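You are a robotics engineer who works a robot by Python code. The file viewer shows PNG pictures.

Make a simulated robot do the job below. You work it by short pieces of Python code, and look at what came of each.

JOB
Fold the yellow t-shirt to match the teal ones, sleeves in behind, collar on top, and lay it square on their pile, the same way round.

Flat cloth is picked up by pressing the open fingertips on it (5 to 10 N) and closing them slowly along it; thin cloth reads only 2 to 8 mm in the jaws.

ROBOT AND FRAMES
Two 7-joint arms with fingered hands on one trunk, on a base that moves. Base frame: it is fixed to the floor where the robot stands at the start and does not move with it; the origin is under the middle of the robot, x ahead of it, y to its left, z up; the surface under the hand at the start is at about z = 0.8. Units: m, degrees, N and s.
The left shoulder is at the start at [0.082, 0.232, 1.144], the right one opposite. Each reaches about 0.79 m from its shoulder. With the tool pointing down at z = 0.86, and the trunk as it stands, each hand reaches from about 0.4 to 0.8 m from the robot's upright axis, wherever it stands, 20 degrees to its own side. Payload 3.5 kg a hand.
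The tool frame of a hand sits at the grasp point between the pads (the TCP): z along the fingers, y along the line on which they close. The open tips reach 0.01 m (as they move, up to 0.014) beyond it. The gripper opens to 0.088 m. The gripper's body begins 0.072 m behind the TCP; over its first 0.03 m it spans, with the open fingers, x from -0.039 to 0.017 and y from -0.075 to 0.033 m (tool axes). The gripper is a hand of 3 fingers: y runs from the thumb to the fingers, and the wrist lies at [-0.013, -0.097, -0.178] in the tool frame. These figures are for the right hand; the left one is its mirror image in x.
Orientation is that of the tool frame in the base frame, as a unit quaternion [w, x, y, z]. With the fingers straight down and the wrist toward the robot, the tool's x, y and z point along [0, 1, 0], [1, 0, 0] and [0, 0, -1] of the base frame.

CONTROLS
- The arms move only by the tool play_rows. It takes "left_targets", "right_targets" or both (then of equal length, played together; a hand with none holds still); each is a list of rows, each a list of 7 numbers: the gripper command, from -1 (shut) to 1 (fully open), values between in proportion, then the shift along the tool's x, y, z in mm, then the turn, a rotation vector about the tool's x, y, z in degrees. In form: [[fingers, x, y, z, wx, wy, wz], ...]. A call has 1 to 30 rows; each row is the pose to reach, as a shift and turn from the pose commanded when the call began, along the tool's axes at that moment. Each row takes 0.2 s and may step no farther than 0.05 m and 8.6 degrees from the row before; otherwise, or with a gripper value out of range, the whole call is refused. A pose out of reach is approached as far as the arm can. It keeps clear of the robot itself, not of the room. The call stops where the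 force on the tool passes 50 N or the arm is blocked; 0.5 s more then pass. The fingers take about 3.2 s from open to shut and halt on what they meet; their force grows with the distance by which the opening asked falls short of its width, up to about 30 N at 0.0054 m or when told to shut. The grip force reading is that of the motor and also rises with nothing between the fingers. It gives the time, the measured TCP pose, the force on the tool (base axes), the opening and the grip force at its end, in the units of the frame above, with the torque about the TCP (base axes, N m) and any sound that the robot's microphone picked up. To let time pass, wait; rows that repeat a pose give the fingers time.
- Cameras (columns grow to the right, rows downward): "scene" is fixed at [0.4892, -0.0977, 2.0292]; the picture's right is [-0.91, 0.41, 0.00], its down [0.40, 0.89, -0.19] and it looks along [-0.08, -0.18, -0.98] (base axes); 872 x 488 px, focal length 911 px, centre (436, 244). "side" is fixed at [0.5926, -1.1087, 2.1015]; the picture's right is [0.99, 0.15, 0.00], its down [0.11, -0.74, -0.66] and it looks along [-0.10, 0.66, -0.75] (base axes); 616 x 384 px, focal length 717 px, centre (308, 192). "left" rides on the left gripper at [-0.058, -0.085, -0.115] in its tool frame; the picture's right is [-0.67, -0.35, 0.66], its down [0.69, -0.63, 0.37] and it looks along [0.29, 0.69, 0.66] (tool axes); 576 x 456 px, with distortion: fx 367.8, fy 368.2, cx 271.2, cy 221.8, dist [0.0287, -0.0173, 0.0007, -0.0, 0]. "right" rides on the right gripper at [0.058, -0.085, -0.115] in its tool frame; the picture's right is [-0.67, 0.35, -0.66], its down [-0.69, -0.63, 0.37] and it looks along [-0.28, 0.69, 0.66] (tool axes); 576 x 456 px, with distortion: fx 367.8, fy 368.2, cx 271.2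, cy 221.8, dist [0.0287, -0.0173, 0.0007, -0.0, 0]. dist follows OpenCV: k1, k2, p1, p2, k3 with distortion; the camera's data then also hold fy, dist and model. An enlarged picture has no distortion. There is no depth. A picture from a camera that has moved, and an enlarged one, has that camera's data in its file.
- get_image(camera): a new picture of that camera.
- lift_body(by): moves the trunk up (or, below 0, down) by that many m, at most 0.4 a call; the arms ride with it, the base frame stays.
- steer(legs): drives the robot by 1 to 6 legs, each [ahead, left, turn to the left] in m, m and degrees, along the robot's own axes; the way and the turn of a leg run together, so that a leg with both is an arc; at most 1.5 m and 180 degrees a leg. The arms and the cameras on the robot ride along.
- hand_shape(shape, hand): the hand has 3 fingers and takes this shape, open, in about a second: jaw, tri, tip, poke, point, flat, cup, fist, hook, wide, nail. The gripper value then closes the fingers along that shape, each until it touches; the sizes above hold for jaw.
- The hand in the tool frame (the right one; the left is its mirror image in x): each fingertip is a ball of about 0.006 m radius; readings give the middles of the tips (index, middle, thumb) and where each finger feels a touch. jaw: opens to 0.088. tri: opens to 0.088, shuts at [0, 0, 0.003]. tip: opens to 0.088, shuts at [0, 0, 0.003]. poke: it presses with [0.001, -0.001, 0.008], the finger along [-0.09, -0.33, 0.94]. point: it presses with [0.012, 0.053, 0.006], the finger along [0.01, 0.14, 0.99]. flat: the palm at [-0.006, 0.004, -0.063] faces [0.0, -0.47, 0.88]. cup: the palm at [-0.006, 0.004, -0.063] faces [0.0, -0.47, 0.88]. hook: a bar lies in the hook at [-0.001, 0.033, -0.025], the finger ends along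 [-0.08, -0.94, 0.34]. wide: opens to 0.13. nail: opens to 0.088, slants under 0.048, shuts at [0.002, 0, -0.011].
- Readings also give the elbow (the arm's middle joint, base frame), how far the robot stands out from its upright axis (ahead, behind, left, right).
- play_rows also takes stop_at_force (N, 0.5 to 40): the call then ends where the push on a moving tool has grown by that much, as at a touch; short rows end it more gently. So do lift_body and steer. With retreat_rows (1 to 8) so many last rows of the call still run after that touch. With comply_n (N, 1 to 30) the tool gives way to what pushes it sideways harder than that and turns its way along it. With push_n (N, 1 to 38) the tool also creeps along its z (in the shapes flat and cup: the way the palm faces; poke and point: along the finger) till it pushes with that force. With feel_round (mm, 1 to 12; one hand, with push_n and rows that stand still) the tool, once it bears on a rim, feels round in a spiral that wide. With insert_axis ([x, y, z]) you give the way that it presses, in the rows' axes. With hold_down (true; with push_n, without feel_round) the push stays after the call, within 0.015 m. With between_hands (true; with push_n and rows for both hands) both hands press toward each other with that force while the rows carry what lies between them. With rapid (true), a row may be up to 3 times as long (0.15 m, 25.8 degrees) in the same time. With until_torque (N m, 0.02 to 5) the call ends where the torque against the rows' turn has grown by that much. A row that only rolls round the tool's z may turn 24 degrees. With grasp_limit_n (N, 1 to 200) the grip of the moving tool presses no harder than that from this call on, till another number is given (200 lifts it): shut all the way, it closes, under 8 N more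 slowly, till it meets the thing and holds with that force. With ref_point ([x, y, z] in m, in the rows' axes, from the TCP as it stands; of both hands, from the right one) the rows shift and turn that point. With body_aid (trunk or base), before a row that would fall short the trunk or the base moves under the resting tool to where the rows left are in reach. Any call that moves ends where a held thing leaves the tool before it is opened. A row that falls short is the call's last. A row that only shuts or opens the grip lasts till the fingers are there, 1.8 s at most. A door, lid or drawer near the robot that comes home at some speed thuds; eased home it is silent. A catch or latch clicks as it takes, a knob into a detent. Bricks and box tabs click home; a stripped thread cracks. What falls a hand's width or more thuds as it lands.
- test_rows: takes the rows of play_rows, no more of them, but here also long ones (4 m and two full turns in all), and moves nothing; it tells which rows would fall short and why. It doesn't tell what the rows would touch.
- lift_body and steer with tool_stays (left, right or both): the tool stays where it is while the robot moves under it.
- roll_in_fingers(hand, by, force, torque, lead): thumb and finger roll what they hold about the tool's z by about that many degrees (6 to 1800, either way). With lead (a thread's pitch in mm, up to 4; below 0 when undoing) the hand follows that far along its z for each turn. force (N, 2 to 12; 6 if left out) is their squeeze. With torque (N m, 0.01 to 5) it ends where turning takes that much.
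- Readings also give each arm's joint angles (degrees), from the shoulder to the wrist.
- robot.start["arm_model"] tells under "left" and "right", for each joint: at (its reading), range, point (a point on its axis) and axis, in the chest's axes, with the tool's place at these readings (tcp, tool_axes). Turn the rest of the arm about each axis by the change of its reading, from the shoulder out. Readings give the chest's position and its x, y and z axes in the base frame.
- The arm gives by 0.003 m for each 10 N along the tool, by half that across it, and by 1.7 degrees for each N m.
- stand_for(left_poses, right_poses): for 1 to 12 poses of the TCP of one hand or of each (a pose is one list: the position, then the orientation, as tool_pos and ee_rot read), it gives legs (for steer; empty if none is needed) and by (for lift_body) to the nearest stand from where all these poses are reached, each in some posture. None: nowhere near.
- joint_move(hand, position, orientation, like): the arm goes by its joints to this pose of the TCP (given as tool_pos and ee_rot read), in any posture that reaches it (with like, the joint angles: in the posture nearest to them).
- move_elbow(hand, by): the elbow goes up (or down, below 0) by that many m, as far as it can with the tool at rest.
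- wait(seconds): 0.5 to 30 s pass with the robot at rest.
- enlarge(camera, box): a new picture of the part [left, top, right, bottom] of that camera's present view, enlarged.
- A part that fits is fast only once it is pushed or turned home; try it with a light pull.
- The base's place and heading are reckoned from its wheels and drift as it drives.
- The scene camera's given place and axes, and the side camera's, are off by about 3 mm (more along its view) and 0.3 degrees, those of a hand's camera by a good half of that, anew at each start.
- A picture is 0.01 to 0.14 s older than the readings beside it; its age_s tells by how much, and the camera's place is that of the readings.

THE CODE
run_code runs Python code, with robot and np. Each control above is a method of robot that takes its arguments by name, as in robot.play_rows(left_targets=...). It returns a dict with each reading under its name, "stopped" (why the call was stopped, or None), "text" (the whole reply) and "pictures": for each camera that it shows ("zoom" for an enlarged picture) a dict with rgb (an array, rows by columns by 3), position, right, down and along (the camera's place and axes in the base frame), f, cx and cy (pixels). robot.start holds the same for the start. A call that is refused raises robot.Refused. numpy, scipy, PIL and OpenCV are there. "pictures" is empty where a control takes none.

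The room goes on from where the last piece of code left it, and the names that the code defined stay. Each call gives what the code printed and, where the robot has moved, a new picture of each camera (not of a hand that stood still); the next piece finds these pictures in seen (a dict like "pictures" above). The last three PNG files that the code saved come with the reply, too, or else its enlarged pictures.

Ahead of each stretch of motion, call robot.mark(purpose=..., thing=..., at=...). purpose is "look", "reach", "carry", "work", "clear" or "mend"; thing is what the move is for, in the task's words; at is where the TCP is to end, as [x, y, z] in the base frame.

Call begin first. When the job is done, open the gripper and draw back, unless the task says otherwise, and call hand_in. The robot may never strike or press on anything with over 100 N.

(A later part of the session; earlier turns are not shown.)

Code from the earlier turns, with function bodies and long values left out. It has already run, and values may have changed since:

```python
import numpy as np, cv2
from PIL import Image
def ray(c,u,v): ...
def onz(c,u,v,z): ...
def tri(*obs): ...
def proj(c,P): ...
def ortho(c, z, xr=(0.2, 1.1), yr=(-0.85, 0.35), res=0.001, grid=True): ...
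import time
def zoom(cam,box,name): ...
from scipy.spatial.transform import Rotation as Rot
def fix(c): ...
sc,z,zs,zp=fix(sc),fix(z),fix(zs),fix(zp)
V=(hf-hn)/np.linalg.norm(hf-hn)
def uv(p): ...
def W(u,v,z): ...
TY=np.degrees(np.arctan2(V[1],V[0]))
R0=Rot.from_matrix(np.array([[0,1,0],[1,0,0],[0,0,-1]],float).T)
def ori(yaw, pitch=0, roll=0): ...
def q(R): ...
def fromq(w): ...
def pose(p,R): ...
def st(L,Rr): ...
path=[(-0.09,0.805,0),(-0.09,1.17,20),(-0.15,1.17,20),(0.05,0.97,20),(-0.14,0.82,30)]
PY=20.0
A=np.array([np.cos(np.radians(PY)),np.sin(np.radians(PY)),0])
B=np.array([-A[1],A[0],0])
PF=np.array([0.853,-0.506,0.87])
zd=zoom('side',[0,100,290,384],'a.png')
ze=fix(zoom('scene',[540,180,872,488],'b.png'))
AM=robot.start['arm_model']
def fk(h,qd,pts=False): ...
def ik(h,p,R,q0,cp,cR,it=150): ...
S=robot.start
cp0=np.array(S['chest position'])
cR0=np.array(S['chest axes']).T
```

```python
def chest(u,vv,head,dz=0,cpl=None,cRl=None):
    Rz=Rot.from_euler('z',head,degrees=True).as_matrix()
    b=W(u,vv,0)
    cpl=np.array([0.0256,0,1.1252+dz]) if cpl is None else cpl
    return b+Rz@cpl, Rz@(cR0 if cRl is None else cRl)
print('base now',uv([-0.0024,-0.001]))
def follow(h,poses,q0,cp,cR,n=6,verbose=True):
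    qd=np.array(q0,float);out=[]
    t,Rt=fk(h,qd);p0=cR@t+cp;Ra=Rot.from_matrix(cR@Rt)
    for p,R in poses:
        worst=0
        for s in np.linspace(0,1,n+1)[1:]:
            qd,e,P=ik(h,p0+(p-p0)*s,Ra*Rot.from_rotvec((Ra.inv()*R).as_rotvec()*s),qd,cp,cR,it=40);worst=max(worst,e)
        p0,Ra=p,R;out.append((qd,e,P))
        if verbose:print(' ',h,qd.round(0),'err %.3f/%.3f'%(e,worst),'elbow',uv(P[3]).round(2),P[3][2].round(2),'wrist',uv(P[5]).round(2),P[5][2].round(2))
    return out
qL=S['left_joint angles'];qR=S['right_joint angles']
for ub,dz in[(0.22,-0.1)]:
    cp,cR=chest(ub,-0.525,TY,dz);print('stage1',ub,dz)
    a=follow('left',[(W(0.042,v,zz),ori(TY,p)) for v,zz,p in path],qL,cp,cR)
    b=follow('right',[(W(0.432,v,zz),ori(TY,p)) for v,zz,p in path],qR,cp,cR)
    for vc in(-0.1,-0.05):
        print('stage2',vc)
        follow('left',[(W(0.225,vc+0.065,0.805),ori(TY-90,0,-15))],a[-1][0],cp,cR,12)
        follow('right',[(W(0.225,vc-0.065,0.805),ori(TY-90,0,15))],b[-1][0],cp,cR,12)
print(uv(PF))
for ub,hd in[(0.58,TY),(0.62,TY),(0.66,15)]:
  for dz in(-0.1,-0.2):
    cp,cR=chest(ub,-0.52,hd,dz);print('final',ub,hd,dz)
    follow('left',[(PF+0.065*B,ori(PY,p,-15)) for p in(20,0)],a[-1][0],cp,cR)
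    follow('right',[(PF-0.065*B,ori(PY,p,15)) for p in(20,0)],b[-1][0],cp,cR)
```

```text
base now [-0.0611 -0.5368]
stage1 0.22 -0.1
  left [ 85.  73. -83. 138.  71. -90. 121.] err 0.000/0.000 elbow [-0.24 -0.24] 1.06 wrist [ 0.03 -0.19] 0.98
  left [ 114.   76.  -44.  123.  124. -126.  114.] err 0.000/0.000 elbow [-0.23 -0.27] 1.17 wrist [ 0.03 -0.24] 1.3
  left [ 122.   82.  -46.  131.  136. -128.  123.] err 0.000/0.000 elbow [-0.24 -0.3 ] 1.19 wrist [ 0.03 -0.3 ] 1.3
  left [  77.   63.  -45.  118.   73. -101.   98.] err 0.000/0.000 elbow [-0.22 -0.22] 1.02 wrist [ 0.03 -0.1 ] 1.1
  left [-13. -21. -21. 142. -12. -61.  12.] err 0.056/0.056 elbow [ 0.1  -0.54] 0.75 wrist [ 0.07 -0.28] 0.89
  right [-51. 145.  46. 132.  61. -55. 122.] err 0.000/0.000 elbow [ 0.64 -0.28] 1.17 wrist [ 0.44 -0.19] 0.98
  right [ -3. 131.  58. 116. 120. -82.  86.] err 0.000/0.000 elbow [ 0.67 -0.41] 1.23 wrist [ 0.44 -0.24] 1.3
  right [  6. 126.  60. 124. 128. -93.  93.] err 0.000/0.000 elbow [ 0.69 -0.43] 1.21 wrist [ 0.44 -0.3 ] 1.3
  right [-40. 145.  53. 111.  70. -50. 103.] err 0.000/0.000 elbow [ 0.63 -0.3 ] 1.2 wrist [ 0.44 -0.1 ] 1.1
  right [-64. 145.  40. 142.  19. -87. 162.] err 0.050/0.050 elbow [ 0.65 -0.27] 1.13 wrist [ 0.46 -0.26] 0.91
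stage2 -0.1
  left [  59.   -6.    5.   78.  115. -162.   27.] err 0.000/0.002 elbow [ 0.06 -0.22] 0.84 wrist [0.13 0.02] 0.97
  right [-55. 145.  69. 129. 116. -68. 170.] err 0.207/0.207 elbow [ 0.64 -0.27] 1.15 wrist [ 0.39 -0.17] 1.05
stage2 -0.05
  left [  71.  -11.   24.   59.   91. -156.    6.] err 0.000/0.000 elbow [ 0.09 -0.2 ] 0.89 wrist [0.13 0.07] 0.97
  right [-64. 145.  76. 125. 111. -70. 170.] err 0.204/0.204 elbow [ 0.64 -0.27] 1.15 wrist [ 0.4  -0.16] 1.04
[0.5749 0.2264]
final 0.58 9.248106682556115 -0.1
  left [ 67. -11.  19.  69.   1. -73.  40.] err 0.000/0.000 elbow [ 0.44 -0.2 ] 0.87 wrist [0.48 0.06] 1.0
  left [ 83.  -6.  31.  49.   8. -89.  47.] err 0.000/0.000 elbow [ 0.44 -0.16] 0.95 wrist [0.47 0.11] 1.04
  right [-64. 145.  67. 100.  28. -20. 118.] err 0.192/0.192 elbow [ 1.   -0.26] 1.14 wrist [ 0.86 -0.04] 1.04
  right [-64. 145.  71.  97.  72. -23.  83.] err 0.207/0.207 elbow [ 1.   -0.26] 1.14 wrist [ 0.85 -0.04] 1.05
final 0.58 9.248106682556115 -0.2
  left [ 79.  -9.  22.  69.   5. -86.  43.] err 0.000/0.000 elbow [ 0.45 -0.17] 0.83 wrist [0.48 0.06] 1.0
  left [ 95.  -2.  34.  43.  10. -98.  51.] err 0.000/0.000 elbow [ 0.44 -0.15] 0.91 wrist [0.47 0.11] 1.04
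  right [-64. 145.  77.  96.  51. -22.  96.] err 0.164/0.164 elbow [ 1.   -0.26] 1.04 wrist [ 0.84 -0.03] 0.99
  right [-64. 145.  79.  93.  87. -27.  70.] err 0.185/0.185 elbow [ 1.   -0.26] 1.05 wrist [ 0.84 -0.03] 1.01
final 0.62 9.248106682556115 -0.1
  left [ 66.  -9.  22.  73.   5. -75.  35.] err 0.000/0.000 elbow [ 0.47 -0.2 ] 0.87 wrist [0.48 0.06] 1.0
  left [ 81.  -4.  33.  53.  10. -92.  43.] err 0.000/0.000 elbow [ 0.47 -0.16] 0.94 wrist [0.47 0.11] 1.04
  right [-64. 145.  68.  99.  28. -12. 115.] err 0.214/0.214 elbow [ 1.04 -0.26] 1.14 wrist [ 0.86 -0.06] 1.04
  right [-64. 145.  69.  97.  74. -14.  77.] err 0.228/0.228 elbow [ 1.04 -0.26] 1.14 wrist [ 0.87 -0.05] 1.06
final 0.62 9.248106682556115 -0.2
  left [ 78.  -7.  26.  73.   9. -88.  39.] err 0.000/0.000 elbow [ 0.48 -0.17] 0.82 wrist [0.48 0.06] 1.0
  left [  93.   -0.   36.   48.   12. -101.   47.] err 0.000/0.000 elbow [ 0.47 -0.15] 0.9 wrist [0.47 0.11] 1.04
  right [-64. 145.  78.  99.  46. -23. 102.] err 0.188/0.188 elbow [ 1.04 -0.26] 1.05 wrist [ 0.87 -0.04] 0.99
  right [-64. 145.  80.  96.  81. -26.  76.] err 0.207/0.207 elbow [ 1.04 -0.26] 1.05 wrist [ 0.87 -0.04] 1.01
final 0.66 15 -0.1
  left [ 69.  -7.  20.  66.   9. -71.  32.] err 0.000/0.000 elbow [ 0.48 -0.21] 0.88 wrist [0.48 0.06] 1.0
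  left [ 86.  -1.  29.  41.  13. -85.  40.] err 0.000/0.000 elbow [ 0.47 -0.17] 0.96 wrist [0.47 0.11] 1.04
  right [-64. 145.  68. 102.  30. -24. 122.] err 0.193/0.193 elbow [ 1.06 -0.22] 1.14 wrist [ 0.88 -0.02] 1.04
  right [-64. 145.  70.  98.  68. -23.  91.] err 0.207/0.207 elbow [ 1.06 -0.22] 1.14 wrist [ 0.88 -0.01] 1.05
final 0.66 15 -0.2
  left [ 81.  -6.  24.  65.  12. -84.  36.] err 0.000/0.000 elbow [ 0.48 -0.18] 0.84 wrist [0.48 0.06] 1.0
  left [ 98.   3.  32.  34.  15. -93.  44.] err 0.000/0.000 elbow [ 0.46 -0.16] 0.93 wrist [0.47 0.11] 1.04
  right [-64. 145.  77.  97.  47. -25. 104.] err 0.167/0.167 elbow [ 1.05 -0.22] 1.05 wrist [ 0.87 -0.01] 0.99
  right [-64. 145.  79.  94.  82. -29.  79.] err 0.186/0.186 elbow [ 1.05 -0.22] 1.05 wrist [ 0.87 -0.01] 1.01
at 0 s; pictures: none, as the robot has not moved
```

```python
rng=np.random.default_rng(0)
def sols(h,p,R,cp,cR,N=40):
    rg=np.array(AM[h]['range']);out=[]
    for i in range(N):
        q0=rng.uniform([-20,0,-90,40,-120,-140,-100],[120,100,90,130,120,140,140])
        qd,e,P=ik(h,p,R,q0,cp,cR,it=50)
        if e<1e-3: out.append((qd,np.minimum(qd-rg[:,0],rg[:,1]-qd).min(),P))
    return out
def show(h,p,R,cp,cR,N=30,k=3):
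    o=[s for s in sols(h,p,R,cp,cR,N) if s[2][3][2]>0.88]
    o.sort(key=lambda s:-s[1])
    print(' ',h,len(o))
    for qd,m,P in o[:k]: print('     ',qd.round(0),'margin %.0f'%m,'elbow',uv(P[3]).round(2),P[3][2].round(2),'wrist',uv(P[5]).round(2),P[5][2].round(2))
t0=time.time()
cp,cR=chest(0.22,-0.525,TY,-0.05)
for th in(0,30):
    print('stage2 th',th)
    d=Rot.from_euler('z',TY+th,degrees=True).apply([1,0,0]);c=W(0.225,-0.04,0.805)
    show('left',c+0.065*d,ori(TY+th-90,0,-15),cp,cR)
    show('right',c-0.065*d,ori(TY+th-90,0,15),cp,cR)
cp,cR=chest(0.6,-0.52,TY,-0.05)
for p in(20,0):
    print('final',p)
    show('left',PF+0.065*B,ori(PY,p,-15),cp,cR);show('right',PF-0.065*B,ori(PY,p,15),cp,cR)
print(time.time()-t0)
```

```text
stage2 th 0
  left 23
      [ 90.  27. -85.  51. -68.  76. 102.] margin 49 elbow [-0.04 -0.14] 1.04 wrist [0.13 0.08] 0.97
      [ 86.  26. -75.  51. -79.  80. 103.] margin 49 elbow [-0.04 -0.14] 1.03 wrist [0.13 0.08] 0.97
      [ 80.  23. -59.  51. -98.  88. 103.] margin 46 elbow [-0.04 -0.15] 1.0 wrist [0.13 0.08] 0.97
  right 5
      [ 111.   13. -104.   94. -128.  119.  -24.] margin 36 elbow [ 0.37 -0.15] 1.12 wrist [ 0.13 -0.16] 0.97
      [ 115.   11. -109.   94. -120.  111.  -20.] margin 34 elbow [ 0.36 -0.16] 1.14 wrist [ 0.13 -0.16] 0.97
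      [ 101.   15.  -94.   95. -150.  138.  -36.] margin 14 elbow [ 0.39 -0.14] 1.08 wrist [ 0.13 -0.16] 0.97
stage2 th 30
  left 24
      [ 64.  34. -46.  81. 103. -76.  12.] margin 57 elbow [-0.12 -0.19] 0.95 wrist [0.08 0.02] 0.97
      [ 64.  34. -46.  81. 103. -76.  12.] margin 57 elbow [-0.12 -0.19] 0.95 wrist [0.08 0.02] 0.97
      [ 61.  31. -40.  81. 101. -81.  13.] margin 54 elbow [-0.11 -0.19] 0.93 wrist [0.08 0.02] 0.97
  right 5
      [ 107.   25. -104.  114. -151.  116.  -39.] margin 13 elbow [ 0.44 -0.14] 1.12 wrist [ 0.2 -0.2] 0.97
      [  85.   27.  -84.  114.  117. -155. -127.] margin 9 elbow [ 0.48 -0.15] 1.02 wrist [ 0.2 -0.2] 0.97
      [ 103.   26. -100.  114. -157.  122.  -45.] margin 7 elbow [ 0.45 -0.14] 1.1 wrist [ 0.2 -0.2] 0.97
final 20
  left 21
      [ 73.  31. -51.  70.  38. -64.  90.] margin 54 elbow [ 0.29 -0.16] 0.98 wrist [0.48 0.06] 1.0
      [ 67.  25. -37.  69.  32. -68.  81.] margin 48 elbow [ 0.31 -0.17] 0.95 wrist [0.48 0.06] 1.0
      [ 67.  25. -37.  69.  32. -68.  80.] margin 48 elbow [ 0.31 -0.17] 0.95 wrist [0.48 0.06] 1.0
  right 24
      [ 96.  31. -97.  50.  75. -19.  63.] margin 48 elbow [ 0.86 -0.13] 1.08 wrist [0.72 0.1 ] 1.0
      [ 93.  31. -90.  50.  73. -23.  60.] margin 48 elbow [ 0.87 -0.14] 1.06 wrist [0.72 0.1 ] 1.0
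      [ 88.  30. -78.  50.  69. -28.  55.] margin 48 elbow [ 0.87 -0.14] 1.04 wrist [0.72 0.1 ] 1.0
final 0
  left 24
      [ 89.  31. -68.  50.  78. -64.  78.] margin 48 elbow [ 0.32 -0.14] 1.05 wrist [0.47 0.11] 1.04
      [ 83.  27. -50.  50.  68. -71.  75.] margin 48 elbow [ 0.33 -0.14] 1.02 wrist [0.47 0.11] 1.04
      [ 80.  24. -43.  50.  63. -74.  73.] margin 47 elbow [ 0.34 -0.14] 1.01 wrist [0.47 0.11] 1.04
  right 0
1.7226309776306152
at 0 s; pictures: none, as the robot has not moved
```

```python
def best(h,p,R,cp,cR,N=14,neg=True):
    o=[s for s in sols(h,p,R,cp,cR,N) if s[2][3][2]>0.9 and (s[0][5]<0)==neg and s[0][0]>-30]
    o.sort(key=lambda s:-s[1]); return o[0] if o else None
t0=time.time()
for th in(0,20,40):
  for ub in(0.0,0.1,0.22):
    for dz in(-0.05,0.1):
      cp,cR=chest(ub,-0.53,TY,dz)
      d=Rot.from_euler('z',TY+th,degrees=True).apply([1,0,0]);c=W(0.225,-0.06,0.805)
      s='th %d ub %.2f dz %.2f:'%(th,ub,dz)
      l=best('left',c+0.065*d,ori(TY+th-90,0,-10),cp,cR); s+=' L '+('%2.0f'%l[1] if l else '--')
      for roll in(15,30,45):
          r=best('right',c-0.065*d,ori(TY+th-90,0,roll),cp,cR)
          s+=' | R%d '%roll+('%2.0f %s'%(r[1],r[0].round(0).astype(int)) if r else '--')
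      print(s)
print(time.time()-t0)
```

```text
th 0 ub 0.00 dz -0.05: L -- | R15 10 [ 126   38 -137  128  104  -82 -135] | R30  9 [  90   53 -104  135  108 -142  -98] | R45  7 [ 100   43 -123  137  101 -139  -76]
th 0 ub 0.00 dz 0.10: L -- | R15 34 [  71   44 -101  110   89 -123 -128] | R30 17 [   1    4  -24  112   -9 -113  155] | R45  6 [-13 -17 -12 110 -47 -68 140]
th 0 ub 0.10 dz -0.05: L 30 | R15 26 [ 101   35 -102  118  125 -128 -114] | R30 -- | R45  3 [  96   27 -108  125  130 -161  -58]
th 0 ub 0.10 dz 0.10: L -- | R15 10 [  11  -13  -25   98   -4 -133  159] | R30  8 [   1  -15  -27  101  -27 -109  155] | R45 23 [  19   14  -57  101   15 -141 -149]
th 0 ub 0.22 dz -0.05: L 31 | R15 -- | R30 32 [ 111    9 -106  102  127 -124 -101] | R45  2 [  99    7 -102  104  139 -162  -62]
th 0 ub 0.22 dz 0.10: L 35 | R15  2 [  25  -20  -35   77   16 -150 -170] | R30 25 [  81    2 -107   81  104 -132 -104] | R45 --
th 20 ub 0.00 dz -0.05: L 18 | R15  7 [ 117   54 -133  137   83  -94 -144] | R30  2 [ 116   50 -141  142   68 -100 -119] | R45 --
th 20 ub 0.00 dz 0.10: L -- | R15 14 [ -1  -9  -6 115 -12 -97 104] | R30 26 [ -6   7 -16 118  -9 -86 123] | R45 26 [  67   49 -121  118   40 -120 -112]
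th 20 ub 0.10 dz -0.05: L  2 | R15 -- | R30  3 [ 136   10 -144  134   81  -70 -110] | R45  7 [ 111   28 -130  137   86 -124  -86]
th 20 ub 0.10 dz 0.10: L 31 | R15 20 [  13    8  -35  109   14 -131  152] | R30 25 [  0   2 -31 112 -15 -99 138] | R45 10 [  23   33  -66  113   10 -119 -162]
th 20 ub 0.22 dz -0.05: L 57 | R15 28 [  99   22  -96  111  121 -136 -123] | R30 18 [  96   21  -98  118  115 -146 -102] | R45  2 [  94   18 -104  121  116 -162  -76]
th 20 ub 0.22 dz 0.10: L 46 | R15 11 [  17  -12  -39   91    1 -130  156] | R30 12 [   7  -11  -40   96  -22 -107  151] | R45 22 [  69   13 -108   97   73 -142 -102]
th 40 ub 0.00 dz -0.05: L 35 | R15  5 [ 118   65 -140  139   58  -83 -166] | R30 -- | R45 --
th 40 ub 0.00 dz 0.10: L 19 | R15 26 [  3  25 -19 118  17 -97 112] | R30 25 [ -6  22 -13 119   8 -72 106] | R45 26 [  65   63 -121  118    4  -90 -137]
th 40 ub 0.10 dz -0.05: L 51 | R15 -- | R30 -- | R45 --
th 40 ub 0.10 dz 0.10: L 41 | R15 29 [   4    6  -25  114    2 -102  110] | R30 27 [  0  16 -29 117  -2 -84 121] | R45 28 [ -9  11 -23 116 -15 -55 115]
th 40 ub 0.22 dz -0.05: L 48 | R15  6 [  78   31  -80  121  110 -158 -137] | R30 16 [  92   33  -99  128   85 -132 -132] | R45 --
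th 40 ub 0.22 dz 0.10: L 55 | R15 26 [  19    3  -44  102   10 -120  139] | R30 31 [  12    8  -46  107   -4 -100  140] | R45 30 [  58   29 -101  108   31 -118 -142]
6.506781578063965
at 0 s; pictures: none, as the robot has not moved
```

```python
def emu(ub,vb,hd,dz,L,Rr,cur=(-0.0024,-0.001,-0.2)):
    Rb=Rot.from_euler('z',hd,degrees=True);Rc=Rot.from_euler('z',cur[2],degrees=True);b=W(ub,vb,dz)
    T=lambda p,R: pose(Rc.apply(Rb.inv().apply(p-b))+np.array([cur[0],cur[1],0]),Rc*Rb.inv()*R)
    kw={}
    if L: kw['left_poses']=[T(*a) for a in L]
    if Rr: kw['right_poses']=[T(*a) for a in Rr]
    return robot.stand_for(**kw)['text'].replace('\n',' ')
t0=time.time()
for th,vc in[(0,-0.02),(0,-0.06),(25,0.0),(25,-0.03)]:
    d=Rot.from_euler('z',TY+th,degrees=True).apply([1,0,0]);e=np.array([d[1],-d[0],0]);c=W(0.225,vc,0)
    pth=[(-0.09,1.16,15),(0.09,0.97,15),(-0.08,0.82,25)]
    for ub in(0.15,0.25):
        L=[(W(0.042,-0.09,0.803),ori(TY))]+[(c-0.185*e+s*d+[0,0,zz],ori(TY+th,p)) for s,zz,p in pth]
        Rr=[(W(0.432,-0.09,0.803),ori(TY))]+[(c+0.205*e+s*d+[0,0,zz],ori(TY+th,p)) for s,zz,p in pth]
        c2=c+[0,0,0.805]
        print(th,vc,ub,'S1',emu(ub,-0.53,TY,0,L,Rr),'| S2',emu(ub,-0.53,TY,0,[(c2+0.065*d,ori(TY+th-90,0,-12))],[(c2-0.065*d,ori(TY+th-90,0,15))]))
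for ub in(0.6,0.65):
    for p in(0,15):
        print('final',ub,p,emu(ub,-0.52,TY,0,[(PF+0.065*B,ori(PY,p,-12))],[(PF-0.065*B,ori(PY,p,15))]))
print(time.time()-t0)
```

```text
0 -0.02 0.15 S1 legs: [] by: 0.0 | S2 legs: [[0.0, -0.075, 0.0]] by: -0.2
0 -0.02 0.25 S1 legs: [] by: 0.0 | S2 legs: [] by: -0.2
0 -0.06 0.15 S1 legs: [] by: 0.0 | S2 legs: [[0.0, 0.075, 0.0], [0.0, 0.0, -15.0]] by: -0.1
0 -0.06 0.25 S1 legs: [] by: 0.0 | S2 legs: [[0.0, 0.075, 0.0]] by: -0.1
25 0.0 0.15 S1 legs: [[0.0, 0.0, 15.0]] by: 0.0 | S2 legs: [] by: -0.2
25 0.0 0.25 S1 legs: [[0.0, 0.0, 15.0]] by: 0.0 | S2 legs: [[0.0, 0.075, 0.0]] by: -0.2
25 -0.03 0.15 S1 legs: [[0.0, -0.075, 0.0]] by: 0.0 | S2 legs: [] by: -0.1
25 -0.03 0.25 S1 legs: [[0.0, 0.0, 15.0]] by: 0.0 | S2 legs: [[0.0, 0.075, 0.0]] by: -0.1
final 0.6 0 legs: [[0.15, -0.3, 0.0], [0.0, 0.0, 30.0]] by: -0.1
final 0.6 15 legs: [[0.0, 0.075, 0.0]] by: -0.2
final 0.65 0 legs: [[0.0, 0.075, 0.0]] by: -0.2
final 0.65 15 legs: [[0.0, 0.0, 15.0]] by: -0.2
3.3628790378570557
at 0 s; pictures: scene, side
```

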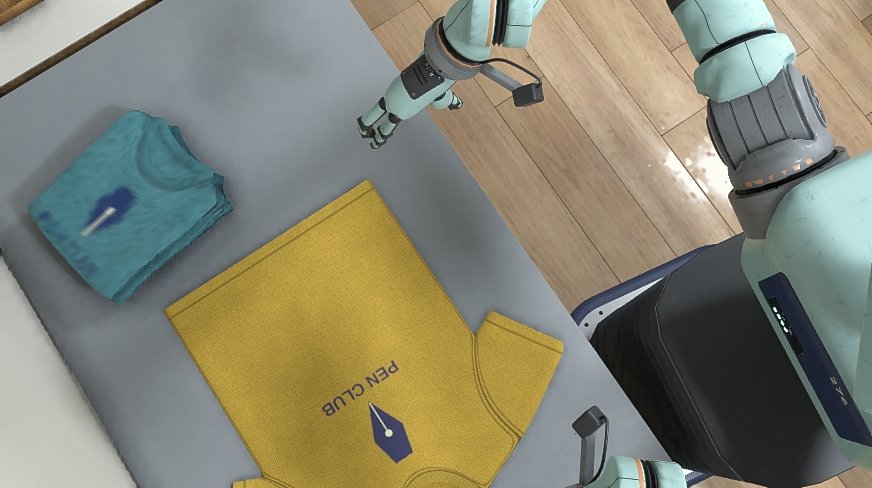

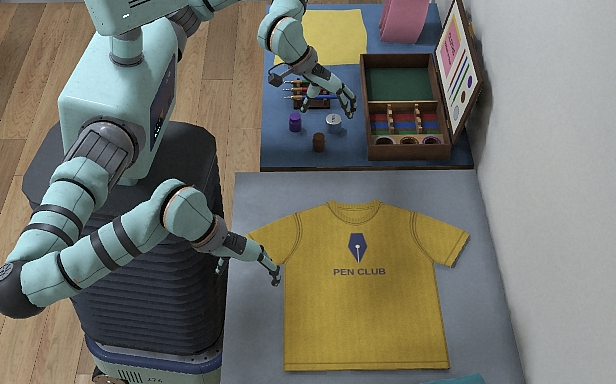

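```python
def rep(r,keys=('tool_pos','wrist_force','gripper_width','grip_force','joint angles','elbow')):
    print('t',r.get('t'),'stopped',r.get('stopped'))
    for h in('left','right'):
        if h+'_tool_pos' in r:
            print(h,'uv',uv(r[h+'_tool_pos']),{k:r.get(h+'_'+k) for k in keys})
robot.mark(purpose='reach',thing='yellow t-shirt',at=W(0.042,-0.09,0.803).tolist())
r=robot.steer(legs=[[0.031,-0.289,9.4]])
print(r['text']); last=r
print(uv(r['robot x, y, heading']))
```

```text
t: 2.5
left_tool_pos: [0.5142, -0.2036, 1.0812]
left_ee_rot: [-0.003, 0.651, 0.759, 0.001]
left_wrist_force: [-0.3, 0.9, 0.2]
left_wrist_torque: [-0.27, 0.08, 0.01]
left_gripper_width: 0.0878
left_grip_force: 0.0
left_shape: jaw
left_fingertips: [[-0.0053, 0.049, 0.0024], [0.0089, 0.0497, 0.003], [0.0004, -0.0497, 0.001]]
left_joint angles: [117.9, 47.7, -77.0, 113.7, 110.8, -106.1, 126.4]
left_elbow: [0.347, 0.076, 1.268]
right_tool_pos: [0.4947, -0.6378, 1.0703]
right_ee_rot: [-0.002, 0.651, 0.759, 0.001]
right_wrist_force: [-0.3, -1.0, -0.4]
right_wrist_torque: [0.1, 0.19, -0.15]
right_gripper_width: 0.0878
right_grip_force: 0.1
right_shape: jaw
right_fingertips: [[0.0041, 0.0488, 0.0021], [-0.0092, 0.0501, 0.0032], [0.0001, -0.0498, 0.0018]]
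right_joint angles: [-23.5, 89.5, 58.2, 125.4, 116.3, -93.2, 58.8]
right_elbow: [0.179, -0.817, 1.146]
trunk travel left (down, up): [-0.203, 0.251]
robot x, y, heading: [0.0578, -0.2834, 8.7]
stands out: [0.53, 0.23, 0.37, 0.61]
chest position: [0.0779, -0.2874, 1.1252]
chest axes: [[0.9741, 0.15, -0.1694], [-0.1517, 0.9884, 0.0028], [0.1678, 0.023, 0.9855]]
[ 0.2273 -0.5227]
at 2 s; pictures: scene, right, left, side
```

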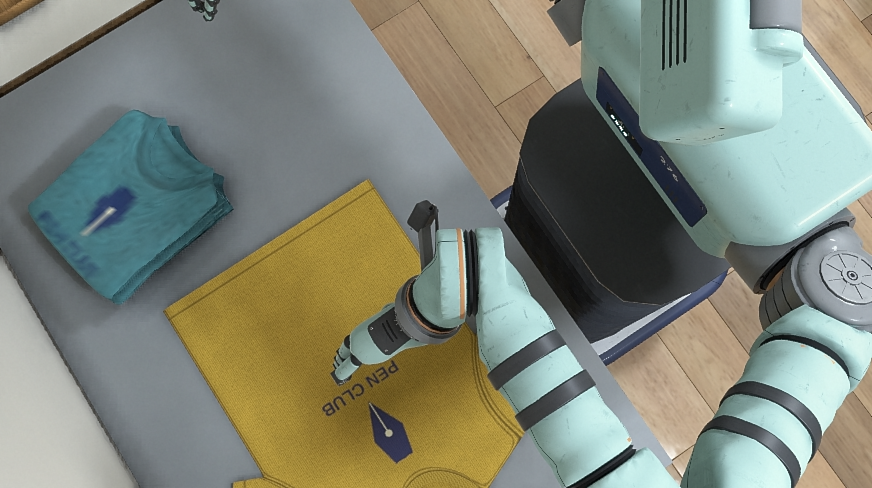

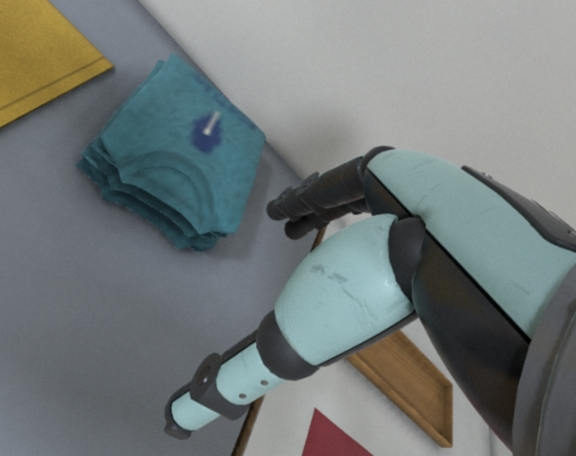

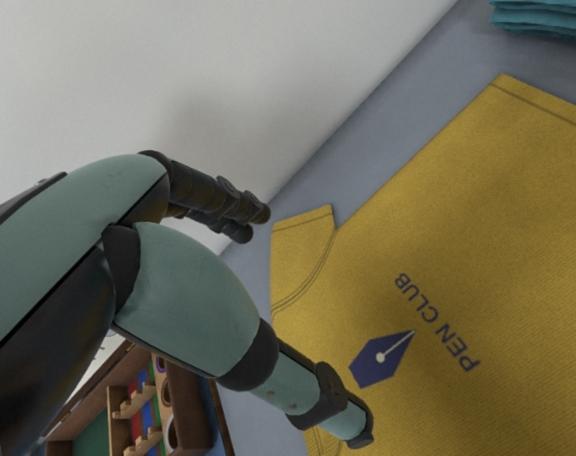

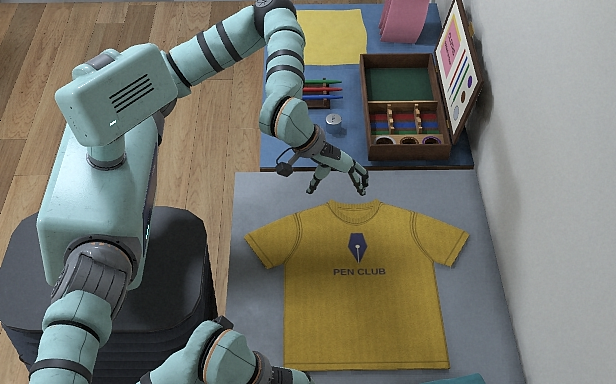

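```python
r1=seen['right'];l1=seen['left']
print('nib',uv(onz(l1,380,357,0.803)),'hem far',uv(onz(l1,502,73,0.803)),uv(onz(r1,114,66,0.803)))
zr1=zoom('right',[60,40,290,260],'a.png')
zl1=zoom('left',[430,0,576,110],'b.png')
```

```text
nib [0.1431 0.001 ] hem far [0.453  0.1652] [0.4511 0.1641]
at 2 s; pictures: a.png, b.png
```

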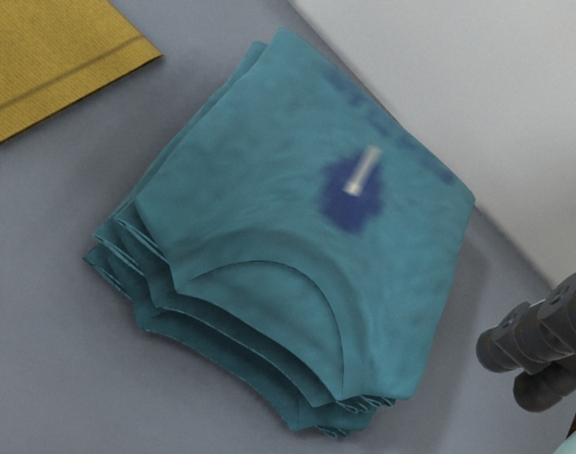

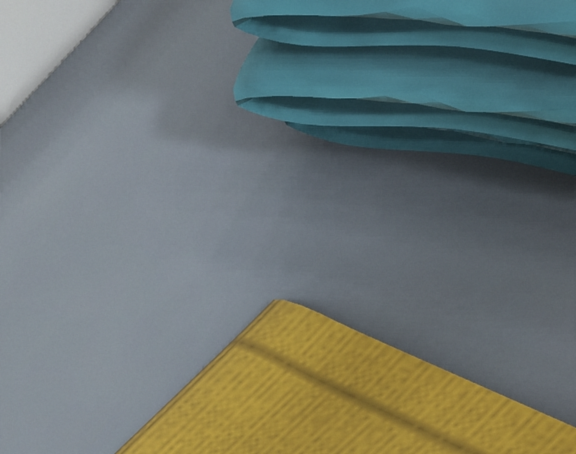

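```python
pile={}
for n,a,b in[('far-left',(246,451),(282,28)),('far-right',(62,250),(475,198)),('near-right',(295,32),(410,397)),('near-left',(482,236),(134,200)),('collar r',(367,51),(343,402)),('collar l',(473,162),(177,293)),('nib hole',(250,255),(352,190)),('nib tip',(184,307),(375,149)),('bottom near-left',(517,254),(83,259))]:
    p,e=tri((zp,*a),(zr1,*b));pile[n]=p;print(n,p,e,uv(p))
def cur(h,r=None):
    r=r or last
    return np.array(r[h+'_tool_pos']),fromq(r[h+'_ee_rot'])
def rows_from(p0,Ra,poses,grips):
    if np.isscalar(grips): grips=[grips]*len(poses)
    return [[float(g),*(Ra.inv().apply(np.array(p)-p0)*1000).tolist(),*np.degrees((Ra.inv()*R).as_rotvec()).tolist()] for (p,R),g in zip(poses,grips)]
def interp(keys,n,ease=True):
    # keys: list of (p,R); smooth path through them, n poses (the first key is left out)
    from scipy.interpolate import PchipInterpolator
    from scipy.spatial.transform import Slerp
    P=np.array([k[0] for k in keys]);Rs=Rot.concatenate([k[1] for k in keys])
    d=np.maximum(np.linalg.norm(np.diff(P,axis=0),axis=1),[(Rs[i].inv()*Rs[i+1]).magnitude()*0.25 for i in range(len(keys)-1)])+1e-6
    s=np.r_[0,np.cumsum(d)]/d.sum();t=np.linspace(0,1,n+1)[1:]
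    if ease: t=0.5*t+0.5*(0.5-0.5*np.cos(np.pi*t))
    t=np.clip(t,0,s[-1])
    f=PchipInterpolator(s,P);sl=Slerp(s,Rs)
    return [(f(x),sl(x)) for x in t]
GL=W(0.042,-0.09,0.803);GR=W(0.431,-0.09,0.803)
up=np.array([0,0,1.0])
pl=interp([cur('left'),(GL+0.09*up,ori(TY)),(GL+0.025*up,ori(TY))],12)
pr=interp([cur('right'),(GR+0.09*up,ori(TY)),(GR+0.025*up,ori(TY))],12)
r=robot.test_rows(left_targets=rows_from(*cur('left'),pl,0),right_targets=rows_from(*cur('right'),pr,0));print(r['text'])
cp=np.array(last['chest position']);cR=np.array(last['chest axes']).T
show('left',GL,ori(TY),cp,cR,k=6);show('right',GR,ori(TY),cp,cR,k=6)
```

```text
far-left [ 0.8187 -0.4243  0.8544] [0.0019, 0.0019] [0.4887 0.2056]
far-right [ 0.8767 -0.5843  0.8546] [0.0018, 0.0018] [0.6559 0.2372]
near-right [ 0.6998 -0.6529  0.8574] [0.0009, 0.0009] [0.6952 0.0515]
near-left [ 0.6432 -0.4864  0.8553] [0.0005, 0.0005] [0.5218 0.0224]
collar r [ 0.6661 -0.6285  0.8485] [0.0022, 0.0022] [0.6657 0.0222]
collar l [ 0.6319 -0.534   0.8482] [0.0004, 0.0004] [0.567  0.0036]
nib hole [ 0.775  -0.5345  0.8543] [0.0016, 0.0016] [0.5904 0.1448]
nib tip [ 0.8215 -0.5199  0.8533] [0.0002, 0.0002] [0.5835 0.193 ]
bottom near-left [ 0.6349 -0.4852  0.7985] [0.0005, 0.0005] [0.5193 0.0144]
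every row is in reach
left fingertips at the last pose, as now bent (base frame): [[0.503, -0.027, 0.827], [0.502, -0.013, 0.826], [0.405, -0.037, 0.828]]
right fingertips at the last pose, as now bent (base frame): [[0.564, -0.401, 0.828], [0.567, -0.414, 0.827], [0.467, -0.421, 0.829]]
  left 9
      [  21.   38.  -26.  129.   49. -109.   81.] margin 15 elbow [-0.17 -0.37] 0.88 wrist [ 0.03 -0.19] 0.98
      [  21.   38.  -26.  129.   49. -109.   81.] margin 15 elbow [-0.17 -0.37] 0.88 wrist [ 0.03 -0.19] 0.98
      [  25.   45.  -32.  129.   51. -106.   88.] margin 15 elbow [-0.2  -0.35] 0.91 wrist [ 0.03 -0.19] 0.98
      [  29.   50.  -38.  129.   52. -102.   93.] margin 15 elbow [-0.21 -0.33] 0.94 wrist [ 0.03 -0.19] 0.98
      [ 54.  66. -69. 130.  51. -89. 112.] margin 14 elbow [-0.24 -0.27] 1.04 wrist [ 0.03 -0.19] 0.98
      [ 56.  66. -71. 130.  51. -88. 113.] margin 14 elbow [-0.24 -0.27] 1.05 wrist [ 0.03 -0.19] 0.98
  right 5
      [ 36.  57. -46. 129.  53. -97.  97.] margin 15 elbow [ 0.7  -0.32] 0.97 wrist [ 0.44 -0.19] 0.98
      [ 47.  63. -59. 129.  52. -91. 105.] margin 15 elbow [ 0.71 -0.3 ] 1.01 wrist [ 0.44 -0.19] 0.98
      [ 112.   53. -139.  129.   36.  -62.  152.] margin 8 elbow [ 0.6  -0.19] 1.22 wrist [ 0.44 -0.19] 0.98
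      [ 113.   53. -140.  129.   36.  -62.  153.] margin 7 elbow [ 0.6  -0.19] 1.22 wrist [ 0.44 -0.19] 0.98
      [  21.   37.  -25.  128.  161.  108. -170.] margin 2 elbow [ 0.64 -0.37] 0.88 wrist [ 0.44 -0.19] 0.98
at 2 s; pictures: scene, side
```

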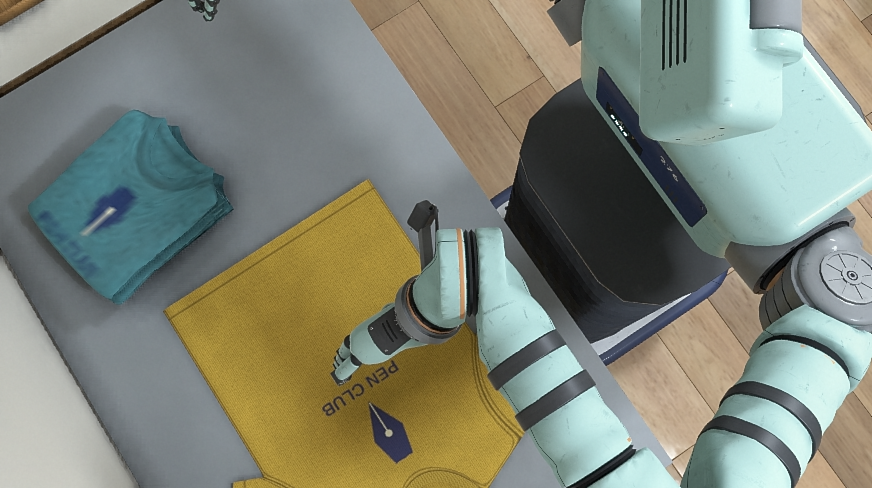

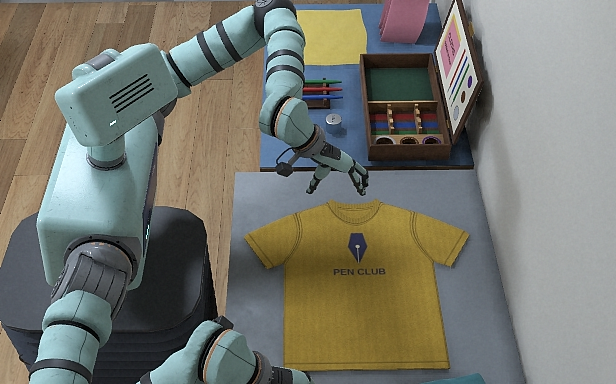

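```python
def full(u):
    return [(W(u,-0.088,0.89),ori(TY)),(W(u,-0.088,0.803),ori(TY)),(W(u,-0.03,0.95),ori(TY,5)),(W(u,0.02,1.10),ori(TY,10)),(W(u,-0.03,1.18),ori(TY,15)),(W(u,-0.12,1.17),ori(TY,15)),(W(u,0.09,0.97),ori(TY,15)),(W(u,-0.085,0.815),ori(TY,25)),(W(u,-0.12,0.85),ori(TY,20))]
r=robot.test_rows(left_targets=rows_from(*cur('left'),full(0.042),0),right_targets=rows_from(*cur('right'),full(0.431),0));print(r['text'])
```

```text
every row is in reach
left fingertips at the last pose, as now bent (base frame): [[0.471, -0.032, 0.866], [0.47, -0.017, 0.865], [0.378, -0.042, 0.833]]
right fingertips at the last pose, as now bent (base frame): [[0.532, -0.406, 0.867], [0.536, -0.419, 0.866], [0.441, -0.426, 0.834]]
at 2 s; pictures: scene, side
```

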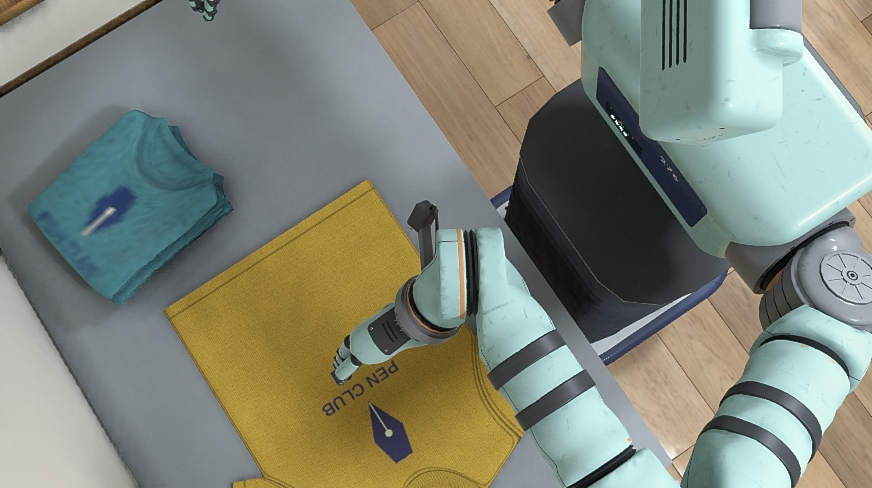

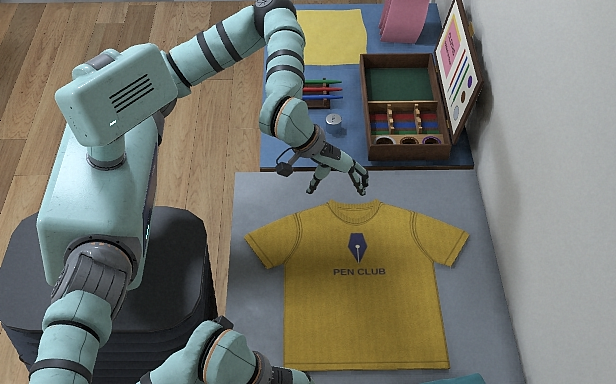

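```python
def play(L=None,Rr=None,gl=None,gr=None,frm=None,**kw):
    global last
    a={}
    if L is not None: a['left_targets']=rows_from(*(frm[0] if frm else cur('left')),L,gl)
    if Rr is not None: a['right_targets']=rows_from(*(frm[1] if frm else cur('right')),Rr,gr)
    r=robot.play_rows(**a,**kw); last={**last,**r}; return r
GL=W(0.043,-0.088,0.822);GR=W(0.430,-0.088,0.822)
pl=interp([cur('left'),(GL+0.07*up,ori(TY)),(GL,ori(TY))],12)
pr=interp([cur('right'),(GR+0.07*up,ori(TY)),(GR,ori(TY))],12)
robot.mark(purpose='reach',thing='yellow t-shirt, near shoulder and hem',at=GL.tolist())
r=play(pl,pr,0.0,0.0);print(r['text'])
```

```text
t: 6.6
left_tool_pos: [0.4564, -0.0297, 0.8231]
left_ee_rot: [0.0, 0.648, 0.762, 0.0]
left_wrist_force: [0.1, 1.0, -0.6]
left_wrist_torque: [-0.13, 0.03, -0.04]
left_gripper_width: 0.0439
left_grip_force: 0.0
left_shape: jaw
left_fingertips: [[-0.0051, 0.0275, 0.003], [0.0086, 0.0274, 0.0027], [-0.0002, -0.03, 0.0021]]
left_joint angles: [70.3, 70.1, -83.7, 133.1, 53.6, -85.0, 119.4]
left_elbow: [0.252, 0.217, 1.099]
right_tool_pos: [0.5184, -0.4125, 0.8242]
right_ee_rot: [0.0, 0.649, 0.76, -0.001]
right_wrist_force: [0.9, -1.2, 0.2]
right_wrist_torque: [0.19, 0.12, 0.06]
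right_gripper_width: 0.0433
right_grip_force: 0.0
right_shape: jaw
right_fingertips: [[0.0056, 0.0284, 0.0029], [-0.0086, 0.0265, 0.0029], [0.0007, -0.0275, 0.002]]
right_joint angles: [39.0, 58.6, -45.5, 131.6, 57.8, -100.6, 100.6]
right_elbow: [0.341, -0.715, 0.984]
left joints allow a turn about the tool's z of: [50.0, -40.0]
right joints allow a turn about the tool's z of: [40.0, -310.0]
trunk travel left (down, up): [-0.203, 0.251]
robot x, y, heading: [0.0578, -0.2832, 8.7]
stands out: [0.5, 0.23, 0.54, 0.54]
chest position: [0.0776, -0.2841, 1.1249]
chest axes: [[0.974, 0.1496, -0.1699], [-0.1518, 0.9884, 0.0], [0.1679, 0.0258, 0.9855]]
at 7 s; pictures: scene, right, left, side
```

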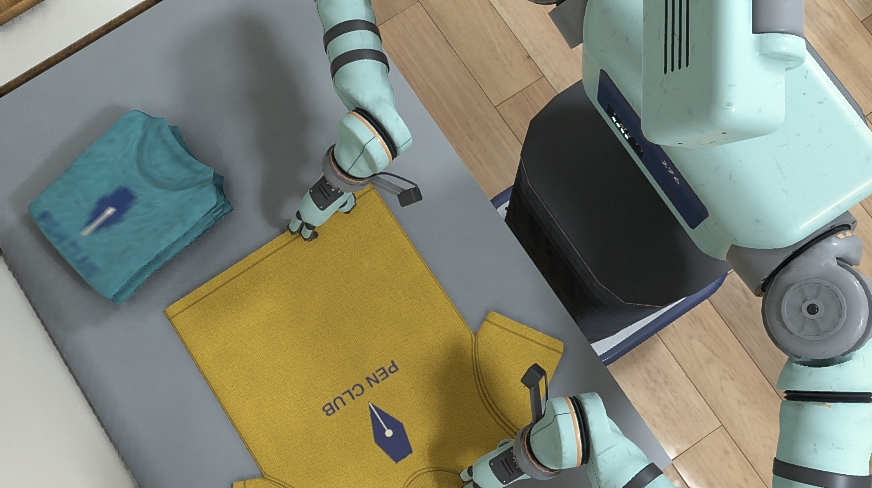

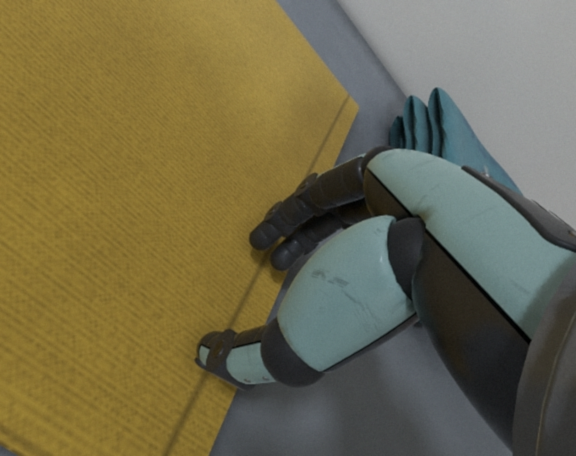

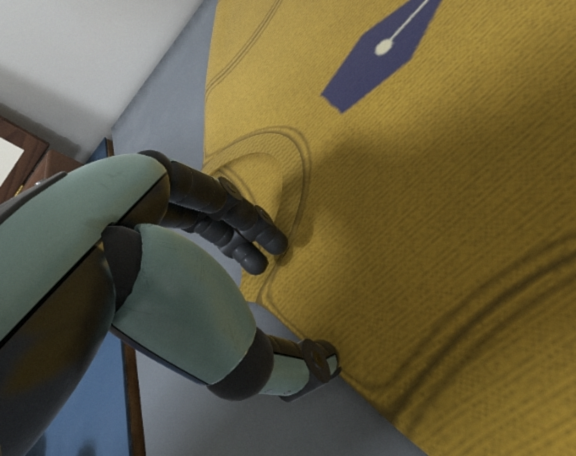

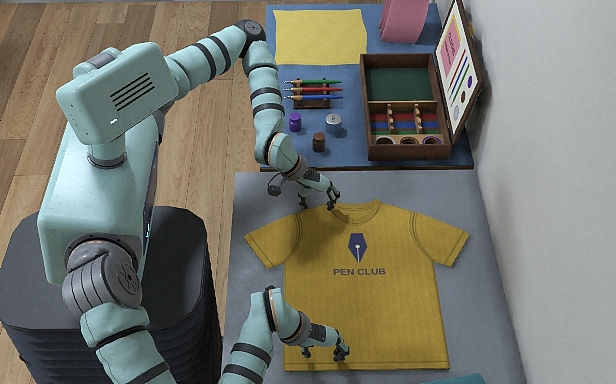

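```python
def tips(h):
    p,R=cur(h);return p+R.apply(np.array(last[h+'_fingertips']))
for h,n in(('left','a.png'),('right','b.png')):
    im=seen[h]['rgb'].copy()
    for t in tips(h):
        print(h,uv(t),t[2].round(4))
        for pt,col in((t,(0,255,0)),(np.r_[t[:2],0.802],(255,0,0))):
            x,y=proj(seen[h],pt);cv2.circle(im,(int(x),int(y)),3,col,-1)
    Image.fromarray(im[150:456,120:480]).resize((1080,918)).save(n)
print(uv(onz(seen['right'],359,107,0.803)),uv(onz(seen['right'],210,455,0.803)),uv(onz(seen['left'],384,46,0.803)))
```

```text
left [ 0.0461 -0.061 ] 0.8201
left [ 0.0324 -0.0611] 0.8204
left [ 0.0412 -0.1185] 0.821
right [ 0.4233 -0.0604] 0.8212
right [ 0.4375 -0.0624] 0.8213
right [ 0.428  -0.1164] 0.8222
[0.4522 0.1646] [ 0.4528 -0.1404] [0.1469 0.0028]
at 7 s; pictures: a.png, b.png
```

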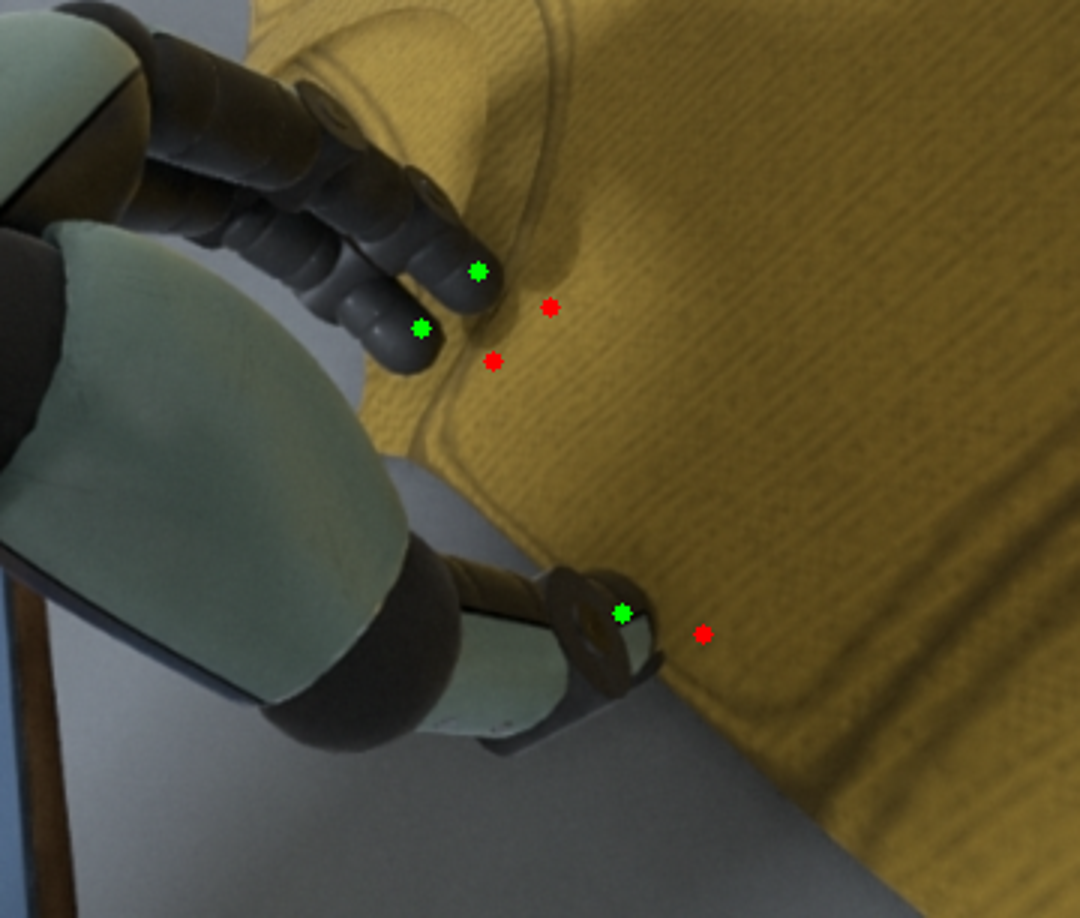

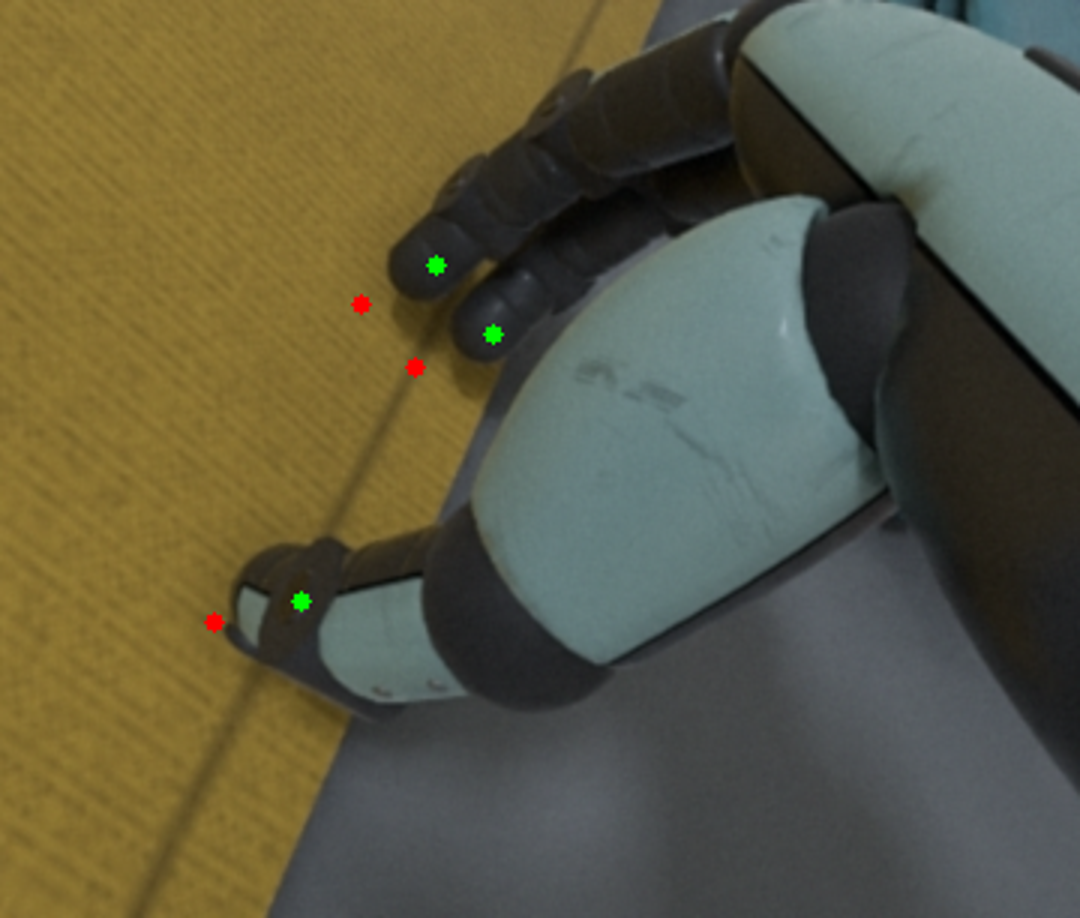

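```python
robot.mark(purpose='reach',thing='yellow t-shirt, near shoulder and hem',at=W(0.045,-0.088,0.809).tolist())
L=[(W(0.045,-0.0875,zz),ori(TY)) for zz in(0.817,0.813,0.813,0.813,0.813)]
Rr=[(W(0.431,-0.0875,zz),ori(TY)) for zz in(0.817,0.813,0.813,0.813,0.813)]
r=play(L,Rr,0.0,0.0,push_n=7);print(r['text'])
```

```text
t: 7.8
left_tool_pos: [0.4583, -0.0342, 0.8108]
left_ee_rot: [0.002, 0.649, 0.761, 0.002]
left_wrist_force: [0.4, 1.8, 10.4]
left_mean force: [0.61, 1.63, 9.05]
left_wrist_torque: [0.01, -0.18, 0.14]
left_gripper_width: 0.0437
left_grip_force: 0.1
left_shape: jaw
left_fingertips: [[-0.0051, 0.0275, 0.003], [0.0086, 0.0274, 0.0027], [-0.001, -0.0282, 0.0029]]
left_joint angles: [68.7, 67.9, -84.1, 131.1, 51.4, -84.8, 119.7]
left_elbow: [0.256, 0.213, 1.088]
right_tool_pos: [0.5203, -0.4141, 0.8112]
right_ee_rot: [0.002, 0.646, 0.763, 0.001]
right_wrist_force: [-0.3, -1.9, 11.0]
right_mean force: [0.62, -1.48, 9.47]
right_wrist_torque: [0.21, 0.17, 0.25]
right_gripper_width: 0.0437
right_grip_force: 0.1
right_shape: jaw
right_fingertips: [[0.0056, 0.0284, 0.0029], [-0.0086, 0.0265, 0.0029], [-0.0006, -0.0295, 0.0019]]
right_joint angles: [37.5, 58.1, -46.2, 129.7, 54.2, -97.1, 98.0]
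right_elbow: [0.336, -0.7149, 0.979]
left joints allow a turn about the tool's z of: [50.0, -40.0]
right joints allow a turn about the tool's z of: [40.0, -300.0]
trunk travel left (down, up): [-0.203, 0.251]
robot x, y, heading: [0.0578, -0.2832, 8.7]
stands out: [0.5, 0.23, 0.53, 0.54]
chest position: [0.0754, -0.2844, 1.1251]
chest axes: [[0.9744, 0.1496, -0.1677], [-0.1518, 0.9884, 0.0], [0.1657, 0.0255, 0.9858]]
at 8 s; pictures: scene, right, left, side
```

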